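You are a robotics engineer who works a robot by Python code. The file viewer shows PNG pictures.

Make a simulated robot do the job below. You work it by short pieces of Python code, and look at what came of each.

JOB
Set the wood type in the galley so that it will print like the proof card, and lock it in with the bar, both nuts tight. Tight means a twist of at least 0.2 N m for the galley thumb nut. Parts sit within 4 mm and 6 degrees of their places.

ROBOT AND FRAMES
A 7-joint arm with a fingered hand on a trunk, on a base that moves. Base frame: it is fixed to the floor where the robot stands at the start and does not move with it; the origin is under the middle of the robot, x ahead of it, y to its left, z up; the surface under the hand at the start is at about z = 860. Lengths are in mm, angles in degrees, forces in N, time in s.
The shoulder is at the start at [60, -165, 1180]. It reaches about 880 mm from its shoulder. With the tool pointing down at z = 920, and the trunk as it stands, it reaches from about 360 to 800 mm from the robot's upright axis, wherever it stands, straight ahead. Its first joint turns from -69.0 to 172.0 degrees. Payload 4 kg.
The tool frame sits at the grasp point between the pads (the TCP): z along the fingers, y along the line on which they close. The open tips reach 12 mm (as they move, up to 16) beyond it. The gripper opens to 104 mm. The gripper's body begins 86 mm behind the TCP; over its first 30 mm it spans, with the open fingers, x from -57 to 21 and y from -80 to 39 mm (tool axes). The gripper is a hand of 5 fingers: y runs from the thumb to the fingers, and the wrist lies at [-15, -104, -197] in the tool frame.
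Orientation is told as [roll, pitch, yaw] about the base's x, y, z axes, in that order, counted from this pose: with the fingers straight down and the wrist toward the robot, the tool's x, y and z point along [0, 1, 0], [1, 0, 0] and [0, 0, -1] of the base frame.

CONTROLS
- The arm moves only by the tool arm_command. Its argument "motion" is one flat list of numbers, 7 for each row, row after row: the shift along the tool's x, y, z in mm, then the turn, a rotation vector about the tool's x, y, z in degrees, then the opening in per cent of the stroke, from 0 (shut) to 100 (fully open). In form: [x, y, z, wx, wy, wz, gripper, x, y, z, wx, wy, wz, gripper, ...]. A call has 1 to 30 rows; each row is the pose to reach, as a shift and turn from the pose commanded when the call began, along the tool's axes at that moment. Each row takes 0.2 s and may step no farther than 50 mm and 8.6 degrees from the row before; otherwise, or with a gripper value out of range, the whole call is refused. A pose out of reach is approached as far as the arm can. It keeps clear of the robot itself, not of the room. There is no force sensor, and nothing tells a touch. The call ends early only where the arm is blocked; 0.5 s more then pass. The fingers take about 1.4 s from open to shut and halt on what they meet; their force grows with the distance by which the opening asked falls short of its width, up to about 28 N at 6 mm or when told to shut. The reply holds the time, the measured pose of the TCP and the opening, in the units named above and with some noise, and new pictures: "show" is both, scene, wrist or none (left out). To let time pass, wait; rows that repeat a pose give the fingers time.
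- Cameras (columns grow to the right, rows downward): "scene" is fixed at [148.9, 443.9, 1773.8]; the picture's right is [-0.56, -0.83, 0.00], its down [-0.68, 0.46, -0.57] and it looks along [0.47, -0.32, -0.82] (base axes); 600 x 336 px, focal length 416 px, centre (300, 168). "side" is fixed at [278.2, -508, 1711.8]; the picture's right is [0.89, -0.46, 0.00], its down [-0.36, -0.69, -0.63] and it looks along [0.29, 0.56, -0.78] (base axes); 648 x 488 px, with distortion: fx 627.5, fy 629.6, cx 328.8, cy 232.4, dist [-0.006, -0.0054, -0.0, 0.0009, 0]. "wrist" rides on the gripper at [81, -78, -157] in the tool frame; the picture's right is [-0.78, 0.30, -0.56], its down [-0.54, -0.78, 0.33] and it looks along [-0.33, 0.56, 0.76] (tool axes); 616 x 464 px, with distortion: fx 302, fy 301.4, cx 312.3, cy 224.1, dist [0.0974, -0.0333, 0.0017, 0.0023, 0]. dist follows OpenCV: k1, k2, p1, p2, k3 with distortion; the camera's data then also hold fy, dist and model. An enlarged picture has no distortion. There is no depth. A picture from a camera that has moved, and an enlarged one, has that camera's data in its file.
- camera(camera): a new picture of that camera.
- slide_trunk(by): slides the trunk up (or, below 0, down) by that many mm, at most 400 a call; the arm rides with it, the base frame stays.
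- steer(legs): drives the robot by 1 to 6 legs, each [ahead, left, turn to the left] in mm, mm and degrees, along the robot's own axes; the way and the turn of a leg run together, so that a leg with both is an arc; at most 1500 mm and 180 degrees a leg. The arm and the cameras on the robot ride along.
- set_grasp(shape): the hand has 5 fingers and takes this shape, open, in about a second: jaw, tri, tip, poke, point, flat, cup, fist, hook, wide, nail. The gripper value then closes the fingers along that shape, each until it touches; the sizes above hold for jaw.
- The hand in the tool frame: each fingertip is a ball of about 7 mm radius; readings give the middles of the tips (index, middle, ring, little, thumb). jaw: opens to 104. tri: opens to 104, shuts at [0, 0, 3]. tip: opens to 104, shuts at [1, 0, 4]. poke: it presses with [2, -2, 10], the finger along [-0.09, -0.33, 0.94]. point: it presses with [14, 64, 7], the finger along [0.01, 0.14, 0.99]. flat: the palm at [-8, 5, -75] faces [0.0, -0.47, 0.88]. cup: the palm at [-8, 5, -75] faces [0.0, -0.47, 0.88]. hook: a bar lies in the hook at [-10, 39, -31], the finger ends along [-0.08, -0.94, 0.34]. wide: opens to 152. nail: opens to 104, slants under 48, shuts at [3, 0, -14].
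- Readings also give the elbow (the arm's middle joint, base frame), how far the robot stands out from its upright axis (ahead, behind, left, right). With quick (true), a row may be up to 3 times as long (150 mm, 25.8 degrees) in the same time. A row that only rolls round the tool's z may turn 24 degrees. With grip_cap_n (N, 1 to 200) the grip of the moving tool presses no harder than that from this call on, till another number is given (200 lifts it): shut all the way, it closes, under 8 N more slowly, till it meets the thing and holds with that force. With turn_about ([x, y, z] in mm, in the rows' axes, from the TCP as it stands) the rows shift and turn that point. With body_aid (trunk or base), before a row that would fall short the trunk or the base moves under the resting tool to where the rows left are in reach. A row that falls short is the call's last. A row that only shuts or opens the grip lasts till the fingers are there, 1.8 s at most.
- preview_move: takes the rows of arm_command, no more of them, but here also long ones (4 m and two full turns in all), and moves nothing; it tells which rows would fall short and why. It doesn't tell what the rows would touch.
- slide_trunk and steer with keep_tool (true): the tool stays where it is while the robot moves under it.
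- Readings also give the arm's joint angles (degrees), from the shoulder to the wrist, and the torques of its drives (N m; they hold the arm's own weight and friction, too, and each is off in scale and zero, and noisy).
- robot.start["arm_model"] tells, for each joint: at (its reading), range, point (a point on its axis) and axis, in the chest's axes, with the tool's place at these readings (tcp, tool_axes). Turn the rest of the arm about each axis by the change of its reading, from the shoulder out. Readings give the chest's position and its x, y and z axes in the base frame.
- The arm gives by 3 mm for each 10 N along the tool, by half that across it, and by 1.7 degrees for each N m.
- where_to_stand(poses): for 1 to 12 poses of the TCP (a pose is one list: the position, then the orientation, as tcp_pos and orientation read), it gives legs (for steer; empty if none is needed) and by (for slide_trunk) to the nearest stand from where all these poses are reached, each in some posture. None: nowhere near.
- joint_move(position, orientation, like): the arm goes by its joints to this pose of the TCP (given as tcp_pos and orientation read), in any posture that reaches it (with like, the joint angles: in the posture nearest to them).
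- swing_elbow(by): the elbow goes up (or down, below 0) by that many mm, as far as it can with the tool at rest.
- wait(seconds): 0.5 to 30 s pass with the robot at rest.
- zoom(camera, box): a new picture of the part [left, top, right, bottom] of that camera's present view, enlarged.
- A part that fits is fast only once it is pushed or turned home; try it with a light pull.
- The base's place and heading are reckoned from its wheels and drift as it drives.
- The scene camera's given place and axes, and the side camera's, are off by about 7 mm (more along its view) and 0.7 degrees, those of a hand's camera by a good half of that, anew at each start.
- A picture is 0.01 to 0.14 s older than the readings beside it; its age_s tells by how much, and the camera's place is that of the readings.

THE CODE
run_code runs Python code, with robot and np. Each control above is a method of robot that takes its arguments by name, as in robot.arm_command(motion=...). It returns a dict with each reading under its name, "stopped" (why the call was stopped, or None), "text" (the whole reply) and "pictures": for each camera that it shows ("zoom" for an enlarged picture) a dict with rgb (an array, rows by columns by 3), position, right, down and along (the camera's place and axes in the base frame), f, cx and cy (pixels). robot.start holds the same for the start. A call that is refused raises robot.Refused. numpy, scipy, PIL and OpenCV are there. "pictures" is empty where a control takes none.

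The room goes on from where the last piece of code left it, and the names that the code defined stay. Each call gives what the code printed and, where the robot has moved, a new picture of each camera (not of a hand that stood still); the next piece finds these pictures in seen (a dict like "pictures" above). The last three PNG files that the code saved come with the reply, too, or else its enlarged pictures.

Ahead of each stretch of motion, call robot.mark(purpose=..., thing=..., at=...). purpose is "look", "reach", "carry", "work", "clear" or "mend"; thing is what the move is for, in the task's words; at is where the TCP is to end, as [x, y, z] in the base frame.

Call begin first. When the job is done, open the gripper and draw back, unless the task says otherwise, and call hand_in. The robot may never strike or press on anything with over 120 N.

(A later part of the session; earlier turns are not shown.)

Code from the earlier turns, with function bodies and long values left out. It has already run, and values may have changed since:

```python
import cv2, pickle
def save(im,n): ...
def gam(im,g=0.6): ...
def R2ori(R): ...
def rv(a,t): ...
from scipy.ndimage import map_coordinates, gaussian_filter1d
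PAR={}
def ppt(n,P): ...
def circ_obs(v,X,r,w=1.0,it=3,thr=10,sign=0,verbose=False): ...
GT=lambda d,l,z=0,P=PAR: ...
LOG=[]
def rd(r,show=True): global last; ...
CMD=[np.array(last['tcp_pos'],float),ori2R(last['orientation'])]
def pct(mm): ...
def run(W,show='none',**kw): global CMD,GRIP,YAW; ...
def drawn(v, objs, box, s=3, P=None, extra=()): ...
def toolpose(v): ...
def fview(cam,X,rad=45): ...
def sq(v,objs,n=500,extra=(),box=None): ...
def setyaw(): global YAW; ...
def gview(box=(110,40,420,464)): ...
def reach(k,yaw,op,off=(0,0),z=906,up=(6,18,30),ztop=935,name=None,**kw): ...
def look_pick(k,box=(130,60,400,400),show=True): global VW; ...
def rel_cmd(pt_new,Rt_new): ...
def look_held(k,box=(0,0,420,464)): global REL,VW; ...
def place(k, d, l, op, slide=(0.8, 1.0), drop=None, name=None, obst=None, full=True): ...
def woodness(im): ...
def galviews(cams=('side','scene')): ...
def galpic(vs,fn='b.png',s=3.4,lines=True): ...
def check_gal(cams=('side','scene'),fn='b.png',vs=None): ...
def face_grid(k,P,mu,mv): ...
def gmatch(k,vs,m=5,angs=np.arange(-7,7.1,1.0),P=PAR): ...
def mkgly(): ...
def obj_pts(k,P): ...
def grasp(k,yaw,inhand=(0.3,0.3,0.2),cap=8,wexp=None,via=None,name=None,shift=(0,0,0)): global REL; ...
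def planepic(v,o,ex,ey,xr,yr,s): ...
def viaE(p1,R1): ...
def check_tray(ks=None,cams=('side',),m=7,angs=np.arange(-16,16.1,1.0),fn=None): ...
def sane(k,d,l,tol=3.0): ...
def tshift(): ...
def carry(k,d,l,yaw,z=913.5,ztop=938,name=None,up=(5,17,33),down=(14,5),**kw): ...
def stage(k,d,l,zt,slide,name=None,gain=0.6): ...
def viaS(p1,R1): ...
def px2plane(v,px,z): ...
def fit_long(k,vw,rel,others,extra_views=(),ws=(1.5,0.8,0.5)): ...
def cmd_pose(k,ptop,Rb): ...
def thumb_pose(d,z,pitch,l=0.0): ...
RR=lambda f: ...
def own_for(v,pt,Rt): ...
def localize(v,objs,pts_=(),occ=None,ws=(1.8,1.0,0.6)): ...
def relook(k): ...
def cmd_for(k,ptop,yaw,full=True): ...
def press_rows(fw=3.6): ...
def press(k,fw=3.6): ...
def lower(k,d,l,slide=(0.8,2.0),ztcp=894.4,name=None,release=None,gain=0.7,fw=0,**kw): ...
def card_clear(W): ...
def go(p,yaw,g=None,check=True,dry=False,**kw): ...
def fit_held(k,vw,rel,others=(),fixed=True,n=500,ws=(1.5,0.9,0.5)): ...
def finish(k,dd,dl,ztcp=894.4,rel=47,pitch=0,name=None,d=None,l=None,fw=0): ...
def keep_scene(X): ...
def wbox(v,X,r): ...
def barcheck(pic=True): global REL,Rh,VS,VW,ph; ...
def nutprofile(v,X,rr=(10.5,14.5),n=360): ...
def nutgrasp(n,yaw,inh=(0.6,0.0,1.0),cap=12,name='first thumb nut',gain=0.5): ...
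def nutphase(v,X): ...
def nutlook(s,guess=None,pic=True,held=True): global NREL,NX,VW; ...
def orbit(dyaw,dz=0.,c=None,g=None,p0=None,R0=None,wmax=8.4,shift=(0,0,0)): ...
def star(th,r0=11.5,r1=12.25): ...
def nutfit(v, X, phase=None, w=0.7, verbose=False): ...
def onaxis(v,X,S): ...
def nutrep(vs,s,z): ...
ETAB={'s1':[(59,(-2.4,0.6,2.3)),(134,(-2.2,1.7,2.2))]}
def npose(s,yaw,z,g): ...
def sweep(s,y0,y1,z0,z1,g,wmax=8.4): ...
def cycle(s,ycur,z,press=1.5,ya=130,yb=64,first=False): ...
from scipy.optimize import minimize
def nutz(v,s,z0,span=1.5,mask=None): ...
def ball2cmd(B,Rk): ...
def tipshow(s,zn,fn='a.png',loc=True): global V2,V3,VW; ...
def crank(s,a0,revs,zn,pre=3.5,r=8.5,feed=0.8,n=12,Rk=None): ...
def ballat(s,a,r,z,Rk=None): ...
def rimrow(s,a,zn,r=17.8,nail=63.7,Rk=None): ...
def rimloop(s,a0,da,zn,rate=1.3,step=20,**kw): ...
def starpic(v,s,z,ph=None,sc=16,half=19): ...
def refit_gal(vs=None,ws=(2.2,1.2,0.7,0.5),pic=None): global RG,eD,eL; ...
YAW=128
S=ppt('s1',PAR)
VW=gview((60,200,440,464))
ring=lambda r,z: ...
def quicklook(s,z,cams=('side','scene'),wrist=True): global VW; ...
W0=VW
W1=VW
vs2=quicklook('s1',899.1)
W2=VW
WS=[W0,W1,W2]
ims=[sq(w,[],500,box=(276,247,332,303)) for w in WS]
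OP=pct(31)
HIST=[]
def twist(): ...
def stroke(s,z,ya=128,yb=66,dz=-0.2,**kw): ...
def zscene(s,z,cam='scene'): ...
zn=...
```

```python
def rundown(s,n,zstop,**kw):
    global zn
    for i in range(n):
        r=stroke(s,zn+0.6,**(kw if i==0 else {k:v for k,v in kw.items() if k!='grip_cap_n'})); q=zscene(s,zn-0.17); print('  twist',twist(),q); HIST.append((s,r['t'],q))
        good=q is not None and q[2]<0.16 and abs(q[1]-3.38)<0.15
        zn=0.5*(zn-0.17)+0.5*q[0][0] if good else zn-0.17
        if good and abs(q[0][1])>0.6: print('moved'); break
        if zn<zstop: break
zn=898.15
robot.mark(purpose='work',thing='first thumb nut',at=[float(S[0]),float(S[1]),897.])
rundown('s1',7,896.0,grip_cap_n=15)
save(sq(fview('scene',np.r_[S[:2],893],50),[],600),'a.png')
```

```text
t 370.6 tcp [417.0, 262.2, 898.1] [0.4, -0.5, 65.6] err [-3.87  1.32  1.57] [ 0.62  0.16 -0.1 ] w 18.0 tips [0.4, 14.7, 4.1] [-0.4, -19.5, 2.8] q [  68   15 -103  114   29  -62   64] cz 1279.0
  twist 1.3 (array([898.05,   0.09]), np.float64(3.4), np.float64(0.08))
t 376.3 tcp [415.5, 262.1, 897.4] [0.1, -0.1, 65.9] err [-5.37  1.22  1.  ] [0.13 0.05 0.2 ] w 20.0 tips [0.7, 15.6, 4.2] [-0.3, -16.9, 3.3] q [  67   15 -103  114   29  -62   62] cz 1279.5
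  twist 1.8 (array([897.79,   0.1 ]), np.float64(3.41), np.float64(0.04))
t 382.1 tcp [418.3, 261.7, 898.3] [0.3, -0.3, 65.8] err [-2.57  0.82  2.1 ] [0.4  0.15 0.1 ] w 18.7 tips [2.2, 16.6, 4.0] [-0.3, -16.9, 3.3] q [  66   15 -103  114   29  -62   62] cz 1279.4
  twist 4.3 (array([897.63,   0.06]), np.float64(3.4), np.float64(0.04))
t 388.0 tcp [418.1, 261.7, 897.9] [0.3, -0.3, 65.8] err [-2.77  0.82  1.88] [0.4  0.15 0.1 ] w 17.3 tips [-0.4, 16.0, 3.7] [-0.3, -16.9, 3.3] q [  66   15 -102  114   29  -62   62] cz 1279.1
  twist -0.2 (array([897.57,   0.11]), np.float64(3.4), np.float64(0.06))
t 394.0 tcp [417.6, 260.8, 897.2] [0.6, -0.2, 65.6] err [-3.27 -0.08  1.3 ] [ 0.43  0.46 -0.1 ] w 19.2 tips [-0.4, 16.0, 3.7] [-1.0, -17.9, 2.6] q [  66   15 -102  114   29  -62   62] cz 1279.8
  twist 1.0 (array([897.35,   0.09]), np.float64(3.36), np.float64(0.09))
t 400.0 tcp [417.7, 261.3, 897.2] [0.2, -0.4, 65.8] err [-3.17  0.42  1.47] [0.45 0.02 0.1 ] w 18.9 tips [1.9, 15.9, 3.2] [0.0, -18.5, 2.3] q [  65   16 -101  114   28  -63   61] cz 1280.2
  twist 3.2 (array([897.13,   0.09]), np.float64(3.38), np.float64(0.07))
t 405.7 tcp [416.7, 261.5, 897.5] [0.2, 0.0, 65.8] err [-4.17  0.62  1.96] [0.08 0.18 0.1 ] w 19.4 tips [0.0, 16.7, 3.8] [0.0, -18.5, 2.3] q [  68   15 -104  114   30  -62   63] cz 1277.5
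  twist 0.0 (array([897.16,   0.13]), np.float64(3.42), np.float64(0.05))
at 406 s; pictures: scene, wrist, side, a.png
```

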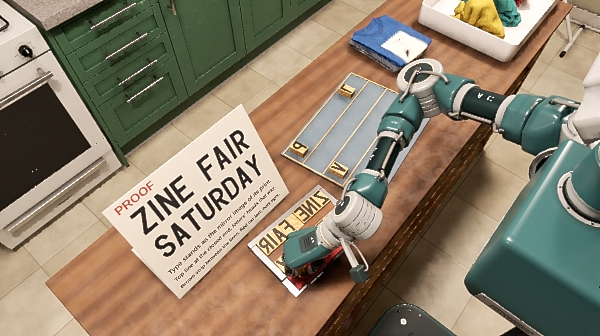

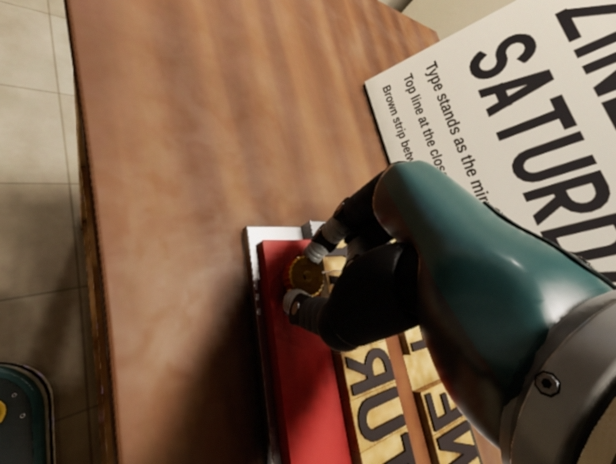

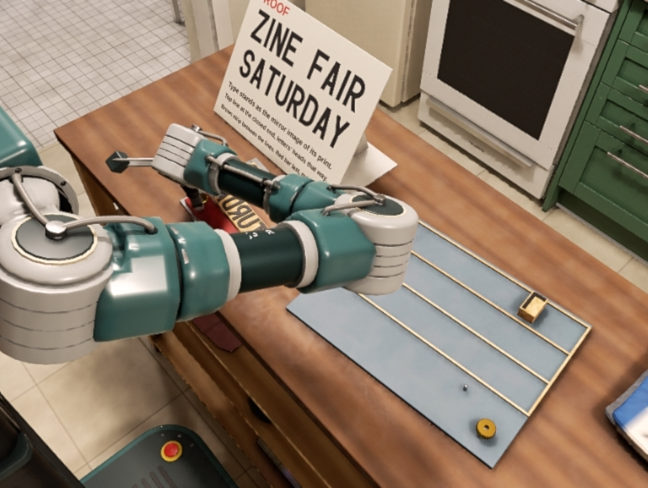

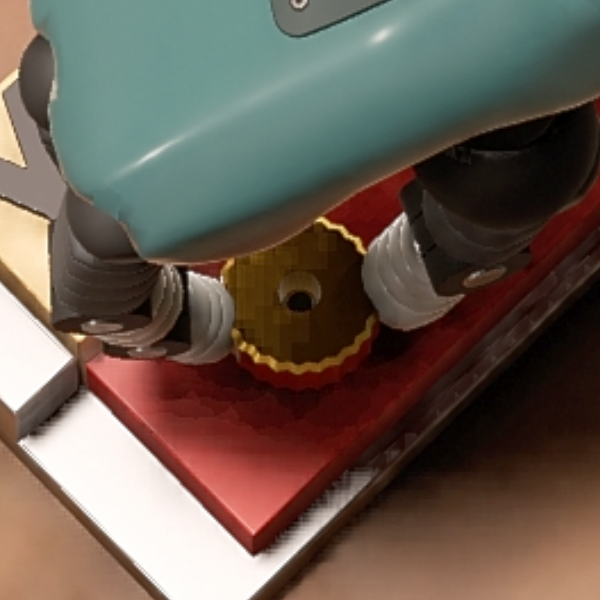

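```python
robot.mark(purpose='work',thing='first thumb nut',at=[float(S[0]),float(S[1]),896.5])
rundown('s1',6,895.9)
save(sq(fview('scene',np.r_[S[:2],893],50),[],600),'a.png')
```

```text
t 411.6 tcp [417.6, 260.8, 897.3] [0.1, -0.3, 65.7] err [-3.27 -0.08  1.85] [ 0.31 -0.03  0.  ] w 16.2 tips [2.1, 16.3, 5.3] [0.0, -18.5, 2.3] q [  65   15 -102  114   28  -63   61] cz 1280.5
  twist 3.5 (array([896.98,   0.05]), np.float64(3.38), np.float64(0.08))
t 417.4 tcp [416.9, 261.3, 896.9] [0.3, -0.2, 65.8] err [-3.97  0.42  1.58] [0.31 0.19 0.1 ] w 20.2 tips [0.2, 17.3, 4.1] [0.0, -18.5, 2.3] q [  66   15 -103  114   28  -62   62] cz 1281.9
  twist 0.3 (array([896.89,   0.08]), np.float64(3.38), np.float64(0.08))
t 423.2 tcp [418.0, 262.7, 896.6] [0.2, -0.3, 65.9] err [-2.87  1.82  1.39] [0.36 0.06 0.2 ] w 20.4 tips [1.4, 16.4, 4.1] [0.0, -18.5, 2.3] q [  67   15 -103  114   29  -62   63] cz 1279.4
  twist 2.3 (array([896.57,   0.07]), np.float64(3.4), np.float64(0.07))
t 429.1 tcp [417.9, 263.2, 896.6] [0.5, -0.2, 65.8] err [-2.97  2.32  1.6 ] [0.39 0.37 0.1 ] w 21.1 tips [1.4, 16.4, 4.1] [0.9, -19.0, 3.2] q [  66   15 -102  114   29  -62   62] cz 1281.5
  twist 0.8 (array([896.41,   0.05]), np.float64(3.37), np.float64(0.08))
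t 434.9 tcp [417.8, 261.4, 896.3] [0.4, -0.1, 65.9] err [-3.07  0.52  1.49] [0.26 0.32 0.2 ] w 18.9 tips [0.0, 16.3, 4.8] [-0.2, -17.9, 2.3] q [  66   15 -102  114   29  -62   61] cz 1278.8
  twist 0.3 (array([896.28,   0.1 ]), np.float64(3.39), np.float64(0.09))
t 440.9 tcp [417.9, 261.2, 895.9] [0.1, -0.3, 65.8] err [-2.97  0.32  1.25] [ 0.31 -0.03  0.1 ] w 19.4 tips [0.0, 16.3, 4.8] [-0.2, -17.9, 2.3] q [  65   15 -102  114   28  -63   61] cz 1281.3
  twist 0.3 (array([896.14,   0.04]), np.float64(3.35), np.float64(0.09))
at 441 s; pictures: scene, wrist, side, a.png
```

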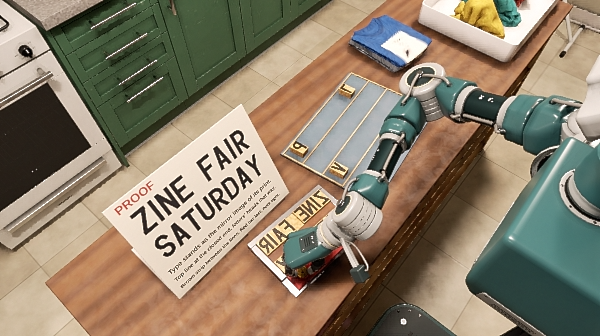

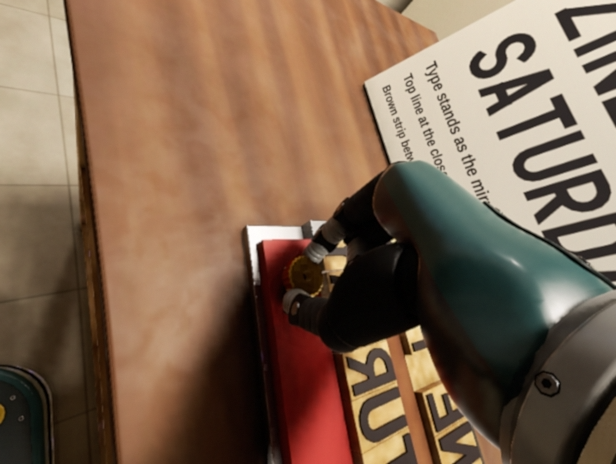

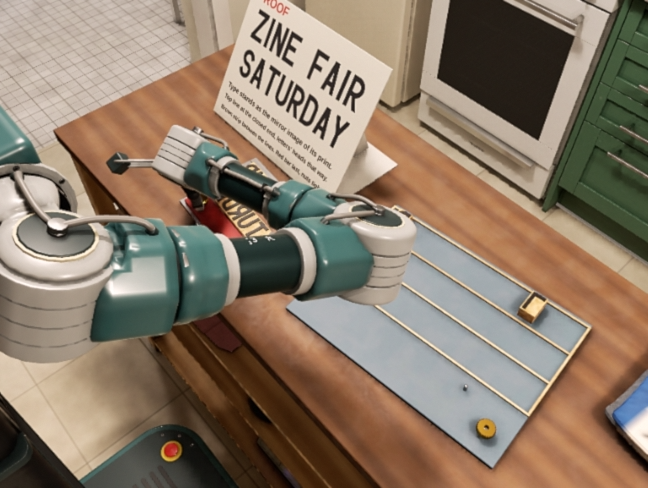

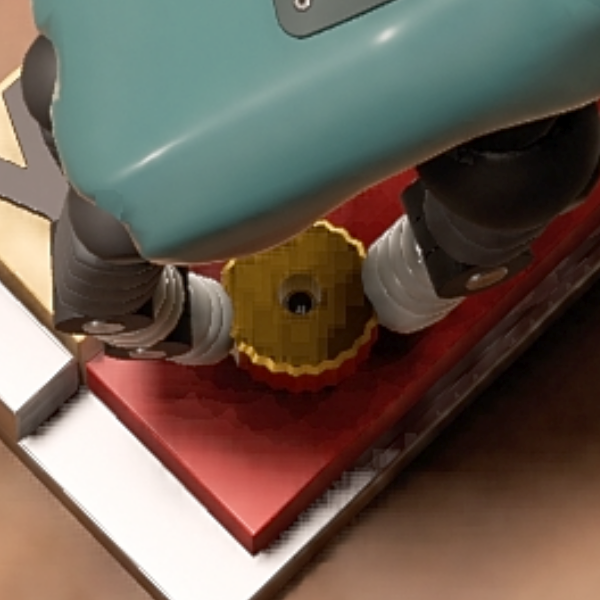

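```python
def nutfit2(v,X,w=0.4):
    X=np.array(X,float); th=np.radians(np.arange(0,360,1.5)); U=np.stack([np.cos(th),np.sin(th),0*th],1)
    r=np.arange(10,13.6,0.05); C=v.sample(X+r[None,:,None]*U[:,None,:]); ok=~np.isnan(C).any((1,2)); C=np.log(np.nan_to_num(C)+12)
    C0=C[:,:10].mean(1); ok&=(C0[:,0]-C0[:,2]>0.35)
    if v.cam=='wrist':
        p,R=toolpose(v); u=U@R; ok&=np.abs(u[:,0])>0.62
    G=np.linalg.norm(gaussian_filter1d(C,1.5,axis=1,order=1),axis=2); G=G/(G.max(1,keepdims=True)+0.004); G=gaussian_filter1d(G,1.5,axis=1)[ok]; t=th[ok]; Uo=U[ok]
    if ok.sum()<25: return None
    def sc(z):
        rr=star(t-np.radians(z[2]))+Uo[:,:2]@z[:2]; return -map_coordinates(G,[np.arange(len(t)),(rr-r[0])/0.05],order=1,mode='nearest').mean()
    c=sorted((sc(np.array([a,b,ph])),a,b,ph) for a in np.arange(-w,w+.01,0.2) for b in np.arange(-w,w+.01,0.2) for ph in np.arange(0,15,1.25))
    s=minimize(sc,c[0][1:],method='Nelder-Mead',options=dict(xatol=0.005,fatol=1e-5,initial_simplex=np.array(c[0][1:])+np.vstack([np.zeros(3),np.diag([.1,.1,.6])])))
    return round(s.x[2]%15,1),round(-s.fun,2)
def wsnap(s,z):
    v=gview((255,238,359,316)); p,R=toolpose(v); X=p+R@[0.7,-0.6,0.5]; o=circ_obs(v,X,3.4,1.8)
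    if o is not None: o=circ_obs(v,o[1],3.4,0.5) or o
    v.X=o[1] if o else X; v.ph=nutfit2(v,v.X); v.yaw=last['orientation'][2]
    v.im=sq(v,[],420,box=(268,238,346,316))
    print('   yaw',v.yaw,'nut in tool',R.T@(v.X-p),'phase',v.ph,'rel',v.ph and round((v.ph[0]-v.yaw)%15,1),'twist',twist(),'torq',last['joint torques'][4:]); return v
def stroke2(s,z,ya=128,yb=66,dz=-0.2,press=0.,**kw):
    run([(CMD[0],CMD[1],OP)]+sweep(s,YAW+0.3,ya,z,z,OP)+[npose(s,ya,z,0)],**kw); setyaw(); a=wsnap(s,z)
    run(sweep(s,ya,yb,z-press,z+dz-press,0)); setyaw(); b=wsnap(s,z); print('   z',zscene(s,zn)); return a,b
robot.mark(purpose='work',thing='first thumb nut',at=[float(S[0]),float(S[1]),896.])
ref=wsnap('s1',896); P=[]
for i in range(3):
    P.append(stroke2('s1',896.5-0.15*i,grip_cap_n=20)); zn-=0.15
save(np.vstack([np.hstack([p[j].im for p in P]) for j in(0,1)]),'a.png')
```

```text
yaw 65.8 nut in tool [0.35 0.17 0.5 ] phase (np.float64(6.5), np.float64(0.54)) rel 0.7 twist 0.3 torq [-0.55, 0.39, 0.16]
t 445.4 tcp [415.6, 260.7, 895.7] [0.0, -0.1, 127.9] err [-4.97 -0.14  1.38] [0.08 0.06 0.2 ] w 16.4 tips [0.3, 15.0, 3.7] [1.1, -19.9, 2.7] q [  80   12 -111   96  102  -36  -40] cz 1281.1
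   yaw 127.9 nut in tool [-0.31 -1.23  0.5 ] phase (np.float64(9.3), np.float64(0.52)) rel 1.4 twist -1.3 torq [0.28, 0.52, 0.15]
t 447.4 tcp [418.2, 262.0, 896.3] [0.4, -0.4, 65.8] err [-2.67  1.12  2.02] [0.53 0.2  0.1 ] w 16.8 tips [1.0, 15.8, 3.5] [0.1, -18.4, 2.8] q [  65   16 -101  114   28  -63   61] cz 1279.4
   yaw 65.8 nut in tool [ 0.78 -0.16  0.5 ] phase (np.float64(8.2), np.float64(0.63)) rel 2.4 twist 1.5 torq [-0.57, 0.42, 0.21]
   z (array([895.84,   0.06]), np.float64(3.39), np.float64(0.06))
t 451.8 tcp [418.0, 262.0, 896.0] [0.2, 0.1, 127.8] err [-2.57  1.16  1.83] [-0.2  0.1  0.1] w 19.9 tips [2.4, 15.8, 3.4] [0.1, -18.4, 2.8] q [  80   12 -111   96  102  -37  -40] cz 1280.0
   yaw 127.8 nut in tool [ 0.92 -0.29  0.5 ] phase (np.float64(5.2), np.float64(0.4)) rel 12.4 twist 3.9 torq [0.41, 0.26, 0.17]
t 453.9 tcp [418.5, 261.5, 896.0] [0.2, -0.4, 65.8] err [-2.37  0.62  1.87] [0.45 0.02 0.1 ] w 19.2 tips [2.4, 15.8, 3.4] [0.5, -16.8, 3.3] q [  65   15 -102  114   28  -63   61] cz 1280.8
   yaw 65.8 nut in tool [1.17 0.13 0.51] phase (np.float64(9.8), np.float64(0.63)) rel 4.0 twist 3.3 torq [-0.14, 0.96, 0.18]
   z (array([895.72,   0.04]), np.float64(3.37), np.float64(0.04))
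t 459.0 tcp [417.7, 259.6, 893.7] [0.0, -0.2, 127.8] err [-2.87 -1.24 -0.32] [0.16 0.12 0.1 ] w 17.5 tips [-0.5, 16.2, 3.8] [1.6, -16.7, 2.2] q [  80   12 -110   96  101  -37  -41] cz 1280.9
   yaw 127.8 nut in tool [0.71 0.48 0.5 ] phase (np.float64(2.4), np.float64(0.4)) rel 9.6 twist -3.7 torq [0.15, 0.52, 0.13]
t 461.0 tcp [416.7, 260.8, 895.7] [0.5, 0.1, 65.9] err [-4.17 -0.08  1.72] [0.11 0.5  0.2 ] w 16.8 tips [-0.5, 16.2, 3.8] [1.1, -18.2, 3.6] q [  67   15 -103  113   29  -61   62] cz 1279.1
   yaw 65.9 nut in tool [ 0.44 -0.14  0.5 ] phase (np.float64(6.9), np.float64(0.5)) rel 1.0 twist -2.7 torq [-1.32, 0.4, 0.22]
   z (array([895.78,   0.07]), np.float64(3.39), np.float64(0.07))
at 461 s; pictures: scene, wrist, side, a.png
```

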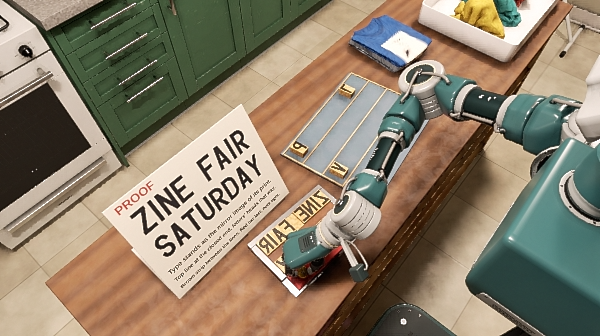

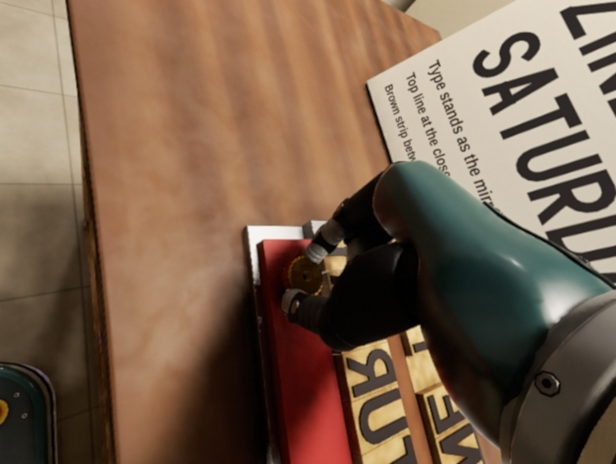

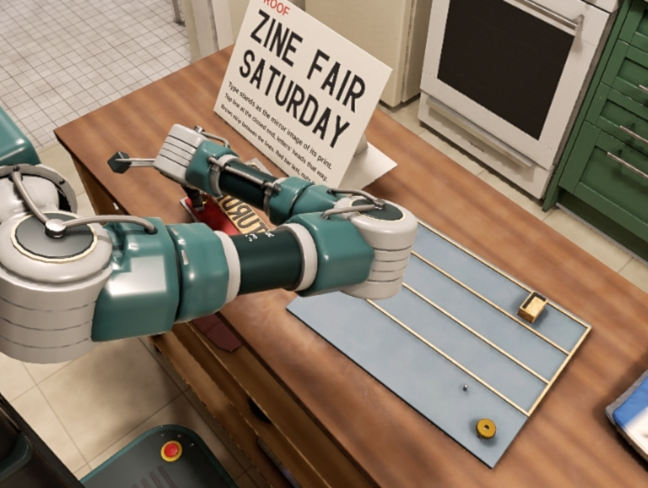

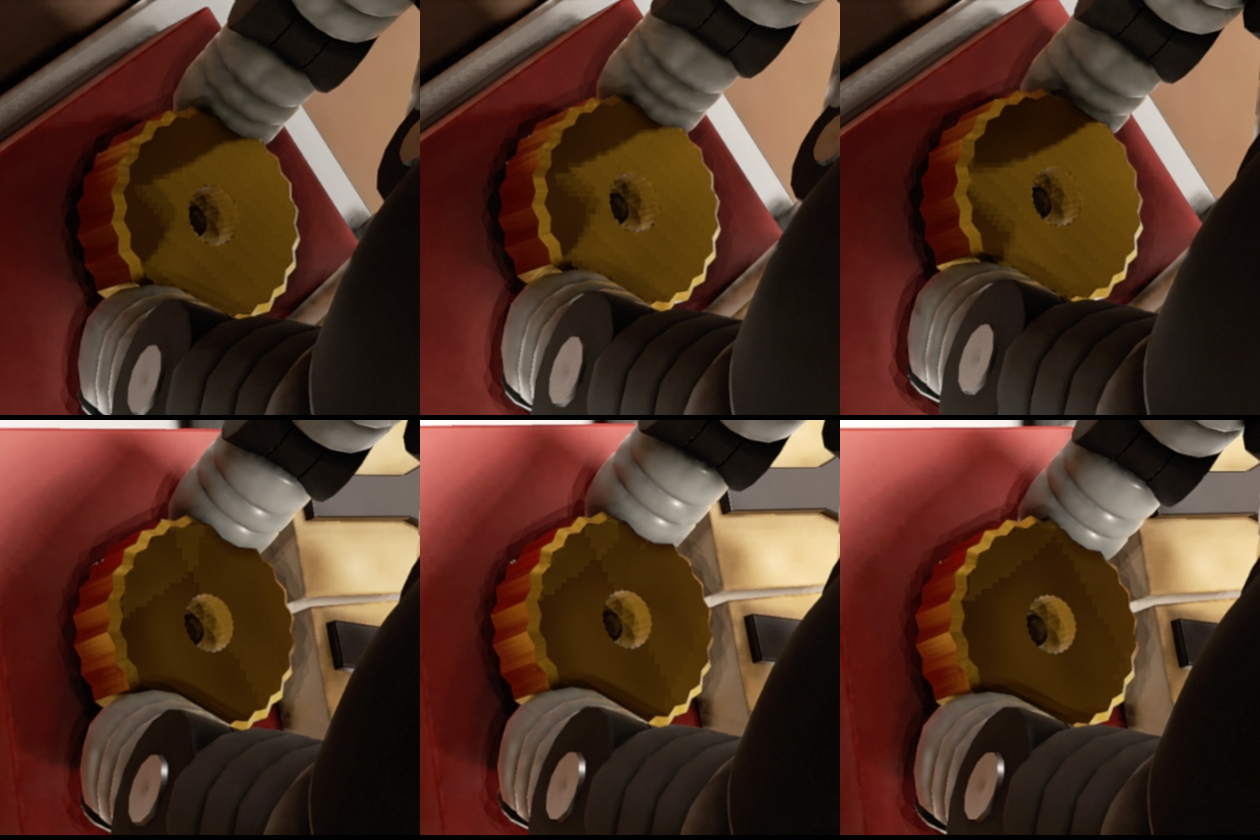

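```python
def polar(v,X,rel=True):
    p,R=toolpose(v); y0=R2ori(R)[2] if rel else 0
    th=np.radians(np.arange(0,360,0.25)+y0); r=np.arange(14.5,10,-0.05); U=np.stack([np.cos(th),np.sin(th),0*th],1)
    im=gam(np.nan_to_num(v.sample(X+r[:,None,None]*U[None])).astype(np.uint8),0.7).copy(); return im,y0
rows=[]
for v in [ref]+[x for p in P for x in p]:
    im,y0=polar(v,v.X)
    for k in range(24):
        c=int(((v.ph[0]-y0)%15+15*k)*4); cv2.line(im,(c,70),(c,89),(0,255,255),1)
    rows.append(im); rows.append(np.zeros((4,im.shape[1],3),np.uint8))
save(np.vstack(rows),'a.png')
```

```text
at 461 s; pictures: a.png
```

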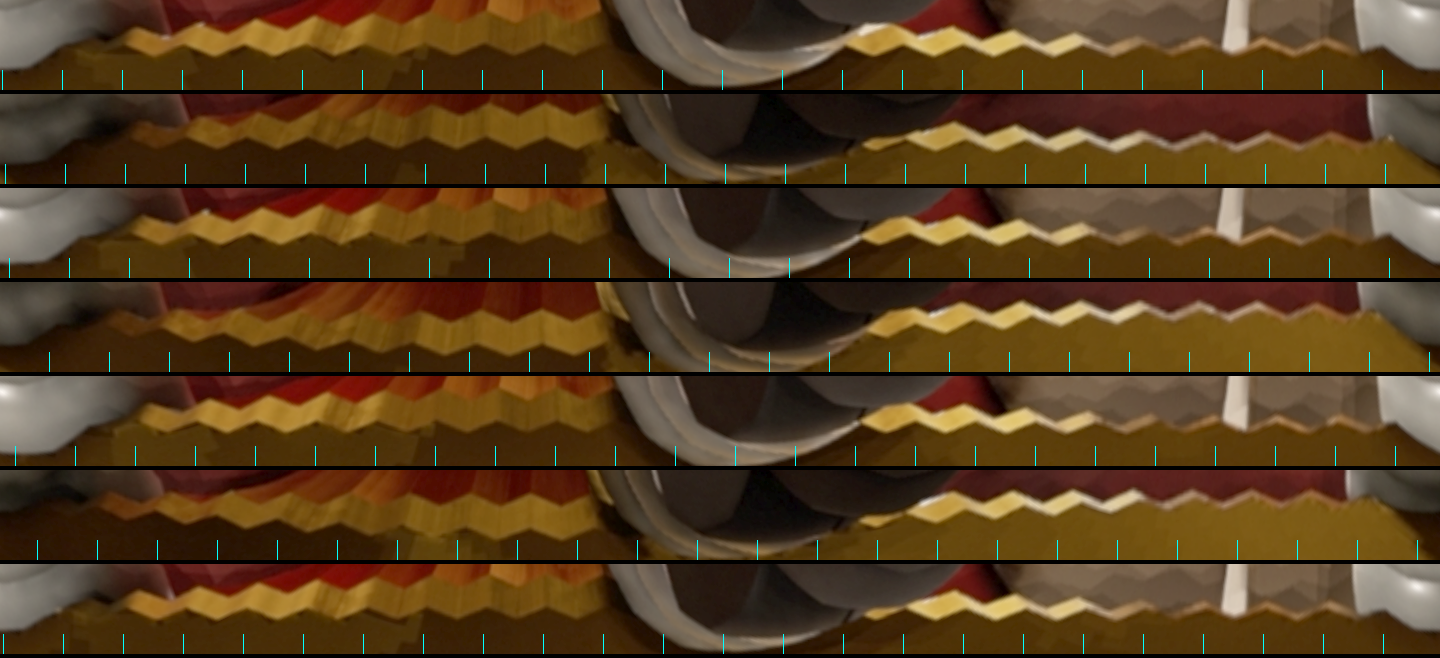

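```python
def wsnap(s,z):
    v=gview((255,238,359,316)); p,R=toolpose(v); X=p+R@[0.7,-0.4,0.5]; X0=X.copy()
    th=np.radians(np.arange(0,360,1.5)); U=np.stack([np.cos(th),np.sin(th),0*th],1); u=U@R; ok=np.abs(u[:,0])>0.62
    r=np.arange(8.5,15.5,0.05); C=np.log(np.nan_to_num(v.sample(X+r[None,:,None]*U[:,None,:]))+12)
    g=gaussian_filter1d(C.sum(2),1.5,axis=1,order=1); G=np.maximum(g,0); G=G/(G.max(1,keepdims=True)+0.01); G=gaussian_filter1d(G,2,axis=1)[ok]; t=th[ok]; Uo=U[ok]
    def sc(q):
        rr=star(t-np.radians(q[2]))+Uo[:,:2]@q[:2]; return -map_coordinates(G,[np.arange(len(t)),(rr-r[0])/0.05],order=1,mode='nearest').mean()
    c=min((sc(np.array([a,b,ph])),a,b,ph) for a in np.arange(-2,2.01,0.25) for b in np.arange(-2,2.01,0.25) for ph in np.arange(0,15,1.5))
    q=minimize(sc,c[1:],method='Nelder-Mead',options=dict(xatol=0.005,fatol=1e-5,initial_simplex=np.array(c[1:])+np.vstack([np.zeros(3),np.diag([.1,.1,.6])])))
    X[:2]+=q.x[:2]; v.X=X; v.ph=nutfit2(v,X,0.2); v.yaw=last['orientation'][2]; v.im=sq(v,[],420,box=(268,238,346,316))
    print('   yaw',v.yaw,'nut in tool',R.T@(v.X-p),'phase',round(q.x[2]%15,1),round(-q.fun,2),v.ph,'rel',round((q.x[2]-v.yaw)%15,1),'twist',twist(),'torq',last['joint torques'][4:]); return v
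def polarpic(vs,fn='b.png'):
    rows=[]
    for v in vs:
        im,y0=polar(v,v.X)
        for k in range(24): cv2.line(im,(k*60,78),(k*60,89),(0,255,255),1)
        rows+= [im,np.zeros((4,im.shape[1],3),np.uint8)]
    save(np.vstack(rows),fn)
def stroke3(s,z,ys=(128,90.5,66),press=0.,**kw):
    run([(CMD[0],CMD[1],OP)]+sweep(s,YAW+0.3,ys[0],z,z,OP)+[npose(s,ys[0],z,0)],**kw); setyaw(); out=[wsnap(s,z)]
    for a,b in zip(ys[:-1],ys[1:]):
        run(sweep(s,a,b,z-press,z-press,0)); setyaw(); out.append(wsnap(s,z))
    print('   z',zscene(s,zn)); return out
zn=895.7; e0=wsnap('s1',896)
robot.mark(purpose='work',thing='first thumb nut',at=[float(S[0]),float(S[1]),896.])
Q=stroke3('s1',896.2); polarpic([e0]+Q); save(np.hstack([v.im for v in [e0]+Q]),'a.png')
```

```text
yaw 65.9 nut in tool [ 0.57 -0.11  0.5 ] phase 6.4 0.47 (np.float64(6.7), np.float64(0.51)) rel 0.5 twist -2.7 torq [-1.32, 0.4, 0.22]
t 465.4 tcp [418.4, 261.5, 894.8] [0.0, -0.1, 127.9] err [-2.17  0.66  0.78] [0.08 0.06 0.2 ] w 19.4 tips [0.2, 16.9, 4.1] [-0.4, -17.2, 2.9] q [  81   12 -112   96  103  -36  -41] cz 1277.7
   yaw 127.9 nut in tool [1.27 1.39 0.51] phase 14.5 0.54 (np.float64(7.2), np.float64(0.45)) rel 6.6 twist 1.0 torq [0.34, 0.39, 0.17]
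t 467.4 tcp [418.1, 260.9, 896.3] [0.3, -0.1, 90.9] err [-2.71 -0.02  2.18] [0.1 0.3 0.7] w 17.5 tips [0.6, 16.4, 3.3] [-1.9, -16.9, 3.6] q [  76   16 -110  109   48  -40   35] cz 1281.3
   yaw 90.9 nut in tool [1.05 0.31 0.5 ] phase 0.7 0.4 (np.float64(12.7), np.float64(0.56)) rel 14.8 twist 4.3 torq [-0.19, 0.99, 0.29]
t 468.5 tcp [418.7, 259.8, 895.4] [-0.1, -0.1, 65.9] err [-2.17 -1.08  1.22] [ 0.05 -0.13  0.2 ] w 16.9 tips [0.6, 16.4, 3.3] [-1.9, -16.9, 3.6] q [  67   15 -103  114   29  -62   62] cz 1279.6
   yaw 65.9 nut in tool [3.48 0.29 0.5 ] phase 0.9 0.33 (np.float64(11.7), np.float64(0.5)) rel 10.0 twist 4.3 torq [-0.09, 1.6, 0.52]
   z (array([895.48,   0.04]), np.float64(3.39), np.float64(0.09))
at 469 s; pictures: scene, wrist, side, b.png, a.png
```

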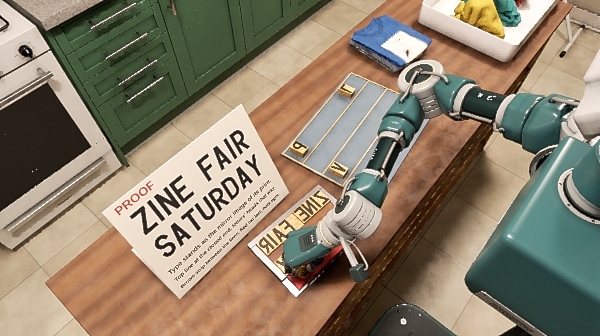

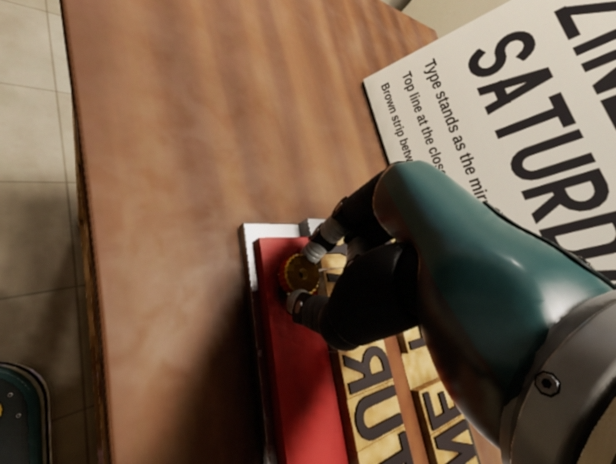

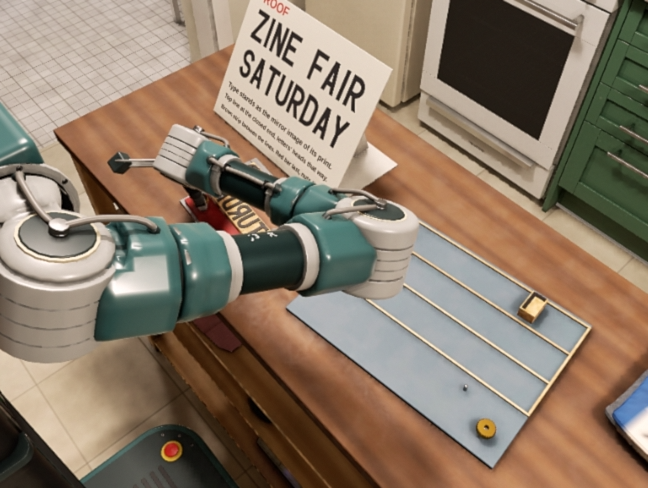

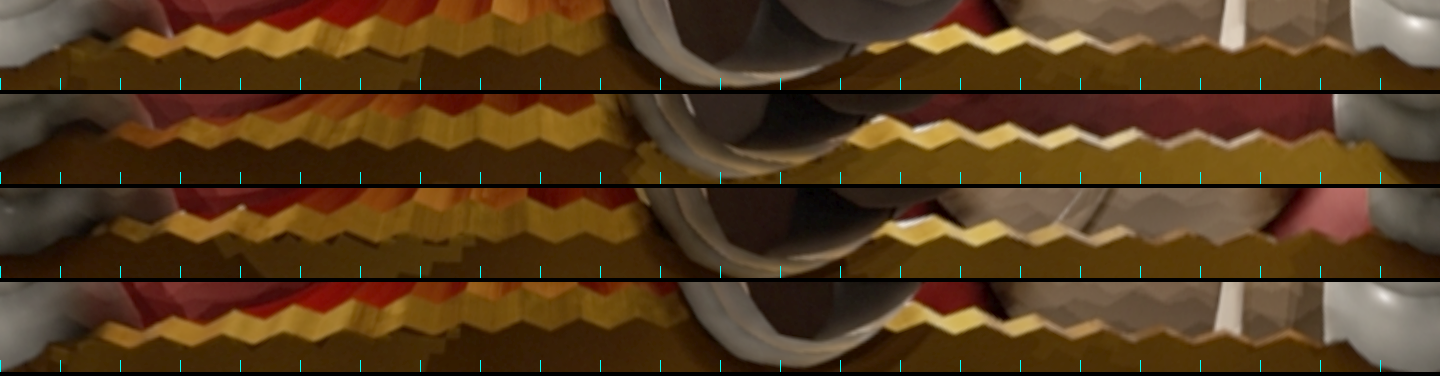

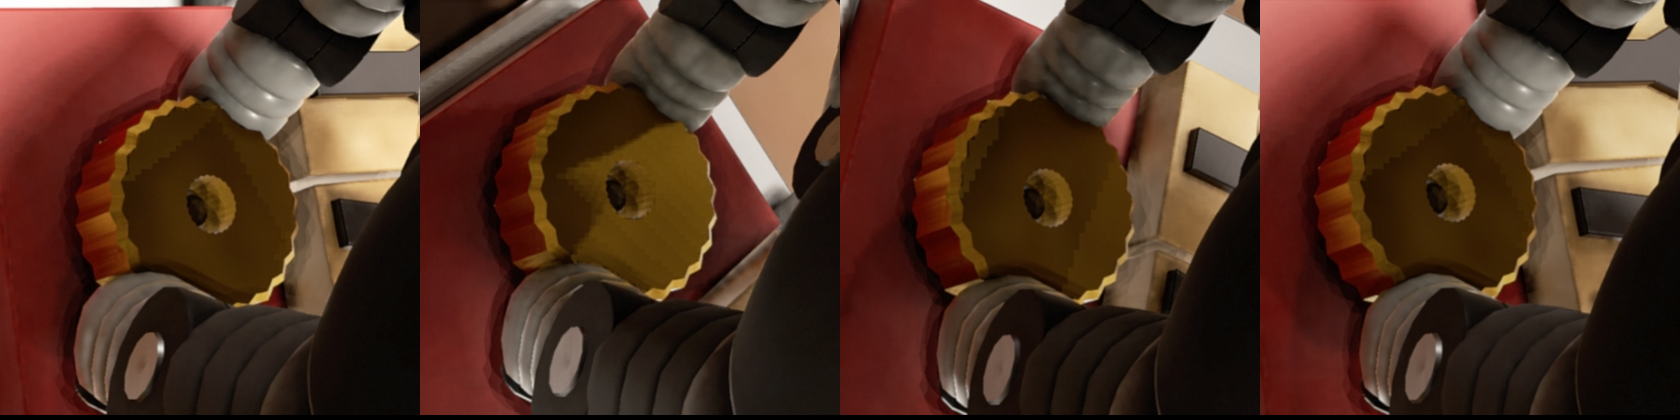

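```python
AM=robot.start['arm_model']; print(AM)
E=[L for L in LOG if L['t']>352 and abs(L['orientation'][2]-65.8)<0.6]
T=np.array([L['joint torques'] for L in E]); print(T); print(T[:-1].mean(0),T[:-1].std(0))
```

```text
{'at': [110.53, -1.18, -82.64, 117.23, 78.42, -104.09, 115.9], 'range': [[-66.0, 170.0], [-23.0, 147.0], [-147.0, 147.0], [2.0, 144.0], [-164.0, 164.0], [-115.0, 115.0], [-172.0, 172.0]], 'point': [[57.3, -94.5, 0.1], [57.3, -164.5, 0.1], [152.8, -162.3, 36.1], [374.1, -137.6, 122.3], [340.5, -38.8, 123.3], [234.9, 151.0, 109.9], [268.2, 151.0, 66.1]], 'axis': [[0.0, -1.0, 0.0005], [0.3529, -0.0004, -0.9357], [0.9355, 0.0208, 0.3528], [-0.3475, -0.1276, 0.929], [-0.4852, 0.8722, -0.0616], [0.7164, 0.4369, 0.544], [0.6045, 0.0008, -0.7966]], 'slides': [False, False, False, False, False, False, False], 'tcp': [340.0, 166.2, -87.0], 'tool_axes': [[-0.0005, 1.0, 0.0006], [1.0, 0.0005, 0.0034], [0.0034, 0.0006, -1.0]]}
[[ 8.99 -1.24  4.99  4.24 -0.48  0.71  0.24]
 [ 9.34 -1.3   5.65  6.27 -0.31  0.51  0.2 ]
 [ 9.11 -1.24  5.74  6.3  -0.42  0.53  0.22]
 [ 9.7  -1.07  5.77  6.1  -0.35  0.48  0.21]
 [10.36 -0.75  6.67  4.83 -0.82  0.7   0.2 ]
 [ 9.14 -1.16  5.28  5.84 -0.29  0.52  0.2 ]
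 [ 8.7  -0.74  5.29  5.94 -0.27  0.47  0.18]
 [ 9.46 -1.55  5.3   4.84 -0.58  0.54  0.18]
 [ 9.18 -0.93  5.49  6.12 -0.26  0.55  0.19]
 [ 9.64 -0.88  5.64  4.96 -0.53  0.41  0.12]
 [ 8.77 -0.62  5.07  5.56 -0.3   0.48  0.17]
 [ 9.3  -0.27  5.68  5.03 -0.44  0.28  0.16]
 [ 9.21 -1.28  5.47  5.89 -0.37  0.58  0.24]
 [ 9.67 -0.77  6.61  6.24 -0.72  0.76  0.29]
 [ 9.05 -0.79  5.24  5.27 -0.34  0.27  0.13]
 [ 9.82 -1.05  5.31  5.36 -0.55  0.39  0.16]
 [ 9.74 -1.32  6.11  6.14 -0.57  0.42  0.21]
 [ 8.9  -2.32  5.52  6.41 -0.14  0.96  0.18]
 [11.46 -0.85  7.31  4.32 -1.32  0.4   0.22]
 [ 8.43 -4.02  6.01  9.66 -0.09  1.6   0.52]]
[ 9.45 -1.06  5.69  5.56 -0.48  0.52  0.19] [0.62 0.42 0.58 0.67 0.26 0.16 0.04]
at 469 s; pictures: none, as the robot has not moved
```

```python
def jac(q,chest_axes):
    pts=np.array(AM['point'],float); ax=np.array(AM['axis'],float); tcp=np.array(AM['tcp'],float)
    for i in range(7):
        Ri=rv(ax[i]/np.linalg.norm(ax[i]),np.radians(q[i]-AM['at'][i])); o=pts[i].copy()
        pts[i+1:]=(pts[i+1:]-o)@Ri.T+o; ax[i+1:]=ax[i+1:]@Ri.T; tcp=Ri@(tcp-o)+o
    C=np.array(chest_axes).T; ax=ax@C.T; d=(tcp-pts)@C.T/1000
    return np.hstack([np.cross(ax,d),ax])   # tau = J @ [F; M] applied by the hand
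def wrench(L,base,sig=np.array([.6,.5,.6,.7,.15,.12,.04])):
    J=jac(L['joint angles'],L['chest axes']); d=np.array(L['joint torques'])-base
    A=np.vstack([J/sig[:,None],np.diag([1/20,1/20,1/20,1/.1,1/.1,1/5])]); w=np.linalg.lstsq(A,np.r_[d/sig,np.zeros(6)],rcond=None)[0]
    return w,np.sqrt(np.diag(np.linalg.inv(A.T@A)))
print(jac(last['joint angles'],last['chest axes']).round(3))
TB=T[:-1].mean(0)
for L in E[-6:]: print(L['t'],*wrench(L,TB))
```

```text
[[ 0.37  0.1   0.3   0.25 -0.97 -0.  ]
 [ 0.41 -0.34 -0.13 -0.38 -0.1  -0.92]
 [ 0.16  0.27  0.37  0.92 -0.03 -0.38]
 [-0.42  0.    0.18  0.37  0.32  0.87]
 [-0.16 -0.1  -0.07 -0.47  0.88 -0.12]
 [-0.14  0.16  0.06  0.71  0.45  0.54]
 [-0.03  0.03  0.01  0.25  0.55 -0.8 ]]
434.9 [ 0.1  -0.99 -0.86 -0.01 -0.01  0.02] [0.73 1.33 1.75 0.1  0.1  0.07]
440.9 [ 0.47 -0.13 -0.24 -0.01 -0.02  0.01] [0.73 1.33 1.75 0.1  0.1  0.07]
447.4 [-0.16 -0.98  1.97 -0.01 -0.03 -0.05] [0.73 1.34 1.75 0.1  0.1  0.07]
453.9 [-2.22  0.33  0.35 -0.01  0.    0.11] [0.73 1.34 1.75 0.1  0.1  0.07]
461.0 [ 3.31  2.2   1.48 -0.01 -0.01 -0.07] [0.73 1.33 1.76 0.1  0.1  0.07]
468.5 [-5.91  0.48  4.39  0.02 -0.04 -0.16] [0.73 1.33 1.76 0.1  0.1  0.07]
at 469 s; pictures: none, as the robot has not moved
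```

```python
robot.mark(purpose='work',thing='first thumb nut',at=[float(S[0]),float(S[1]),896.])
zn=895.5; Q=stroke3('s1',895.8,ys=(126,103.5,81,66),press=0.8,grip_cap_n=200)
print(wrench(LOG[-1],TB))
polarpic(Q); save(np.hstack([v.im for v in Q]),'a.png')
```

```text
t 473.2 tcp [416.0, 261.1, 894.5] [-0.1, -0.1, 125.7] err [-4.58  0.25  0.88] [ 0.14 -0.02 -0.  ] w 17.2 tips [0.6, 16.4, 3.3] [0.9, -17.3, 2.8] q [  81   12 -112   97  100  -34  -36] cz 1278.9
   yaw 125.7 nut in tool [0.31 0.45 0.5 ] phase 11.2 0.39 (np.float64(14.4), np.float64(0.44)) rel 5.5 twist -0.5 torq [0.17, 0.23, 0.1]
t 474.3 tcp [414.8, 260.3, 894.4] [0.3, -0.4, 103.7] err [-5.95 -0.62  1.52] [0.32 0.38 0.5 ] w 16.0 tips [3.0, 14.9, 3.4] [-6.2, -17.1, 1.5] q [  80   14 -114  105   64  -31   13] cz 1281.6
   yaw 103.7 nut in tool [-1.06 -1.78  0.48] phase 1.8 0.14 (np.float64(13.0), np.float64(0.24)) rel 3.1 twist 16.5 torq [-0.34, 0.32, 0.07]
t 475.5 tcp [414.2, 260.0, 894.2] [0.2, -0.2, 81.6] err [-6.65 -0.91  1.26] [0.23 0.17 0.9 ] w 15.1 tips [3.0, 14.9, 3.4] [-7.0, -16.5, 2.2] q [  71   17 -106  111   38  -49   46] cz 1281.4
   yaw 81.6 nut in tool [-1.45 -1.39  0.48] phase 3.4 0.14 (np.float64(8.6), np.float64(0.25)) rel 11.8 twist 18.2 torq [-0.93, -0.29, 0.18]
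t 476.4 tcp [418.9, 264.4, 895.6] [0.4, -0.6, 65.7] err [-1.97  3.52  2.62] [0.71 0.12 0.  ] w 12.1 tips [4.3, -5.1, -4.4] [14.5, 14.8, -11.0] q [  65   15 -101  114   28  -62   61] cz 1280.2
   yaw 65.7 nut in tool [ 2.1  -0.16  0.51] phase 1.4 0.16 (np.float64(2.1), np.float64(0.22)) rel 10.7 twist 29.4 torq [-0.37, -0.69, -0.06]
   z (array([892.62,   1.95]), np.float64(2.89), np.float64(0.19))
(array([ 2.25, -4.8 , -0.76, -0.03, -0.03,  0.05]), array([0.73, 1.34, 1.75, 0.1 , 0.1 , 0.07]))
at 477 s; pictures: scene, wrist, side, b.png, a.png
```

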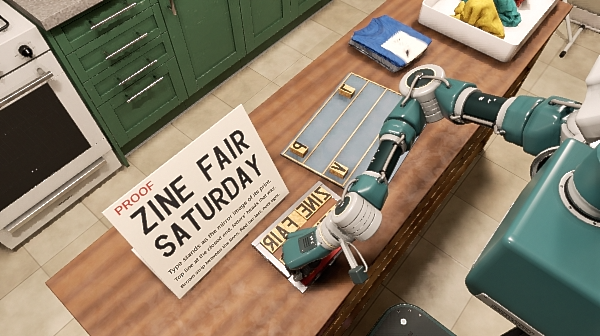

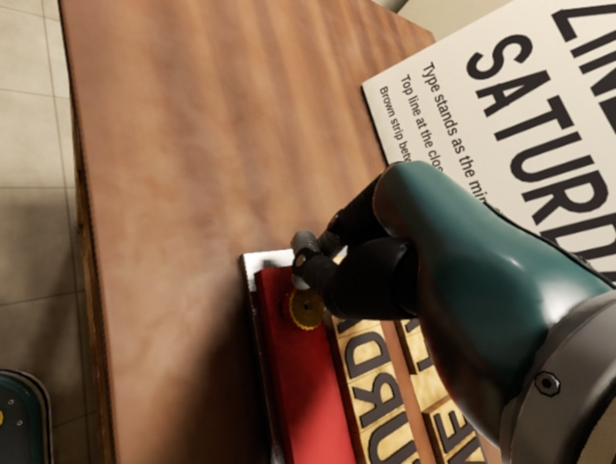

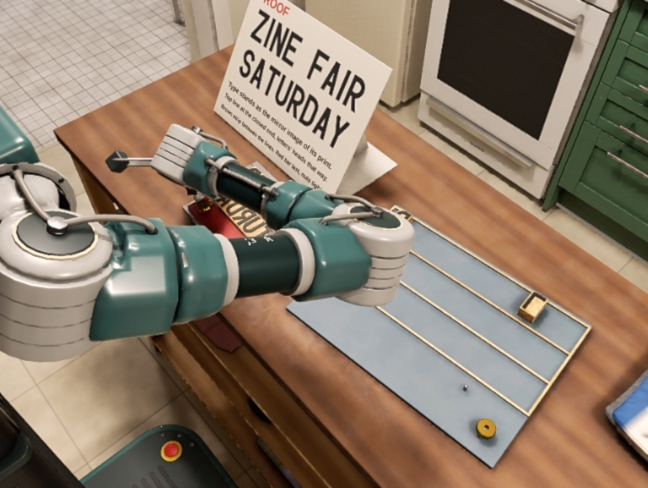

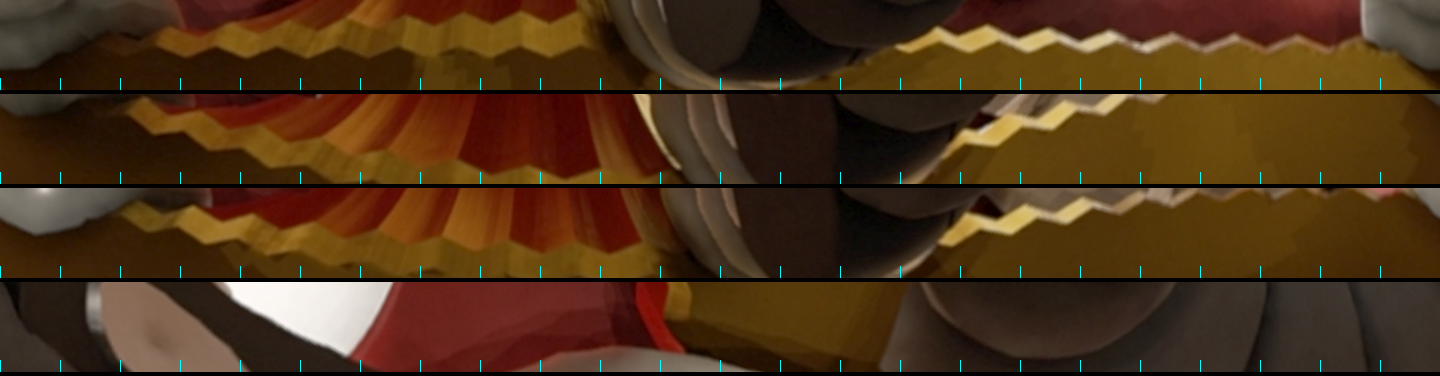

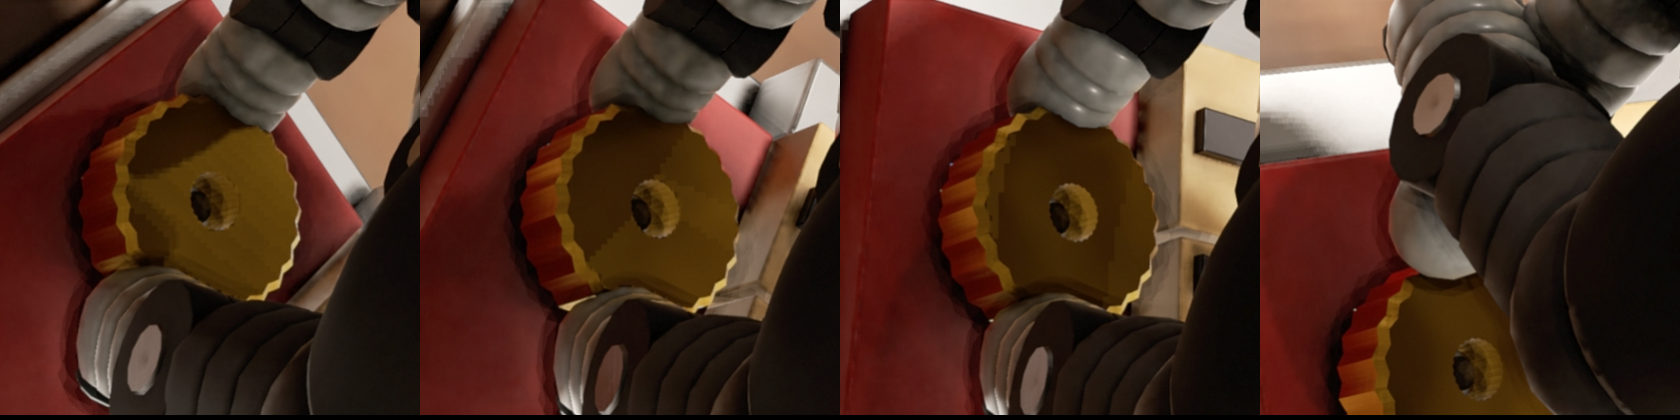

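```python
print(last['text'])
v=fview('scene',GT(70,0,885),170); save(sq(v,['G'],1000),'a.png')
VW=gview((180,180,440,464)); save(drawn(VW,[],(180,180,440,464),3.3),'b.png')
```

```text
t: 476.4
tcp_pos: [418.9, 264.4, 895.6]
orientation: [0.4, -0.6, 65.7]
gripper_width: 12.1
shape: tip
fingertips: [[4.3, -5.1, -4.4], [-7.8, -2.4, -59.5], [-24.9, -4.3, -65.9], [-37.4, -5.7, -70.5], [14.5, 14.8, -11.0]]
joint angles: [64.8, 15.3, -101.4, 113.5, 28.0, -62.5, 61.0]
joint torques: [9.31, 1.07, 4.84, 4.3, -0.37, -0.69, -0.06]
elbow: [513.7, -129.3, 1134.9]
joints allow a turn about the tool's z of: [120.0, -40.0]
trunk travel left (down, up): [-775.0, 135.0]
robot x, y, heading: [103.4, 8.6, 14.9]
stands out: [435.0, 240.0, 240.0, 297.0]
chest position: [109.9, 6.4, 1280.2]
chest axes: [[0.9671, 0.2545, -0.003], [-0.2545, 0.9671, -0.0003], [0.0028, 0.0011, 1.0]]
at 487 s; pictures: a.png, b.png
```

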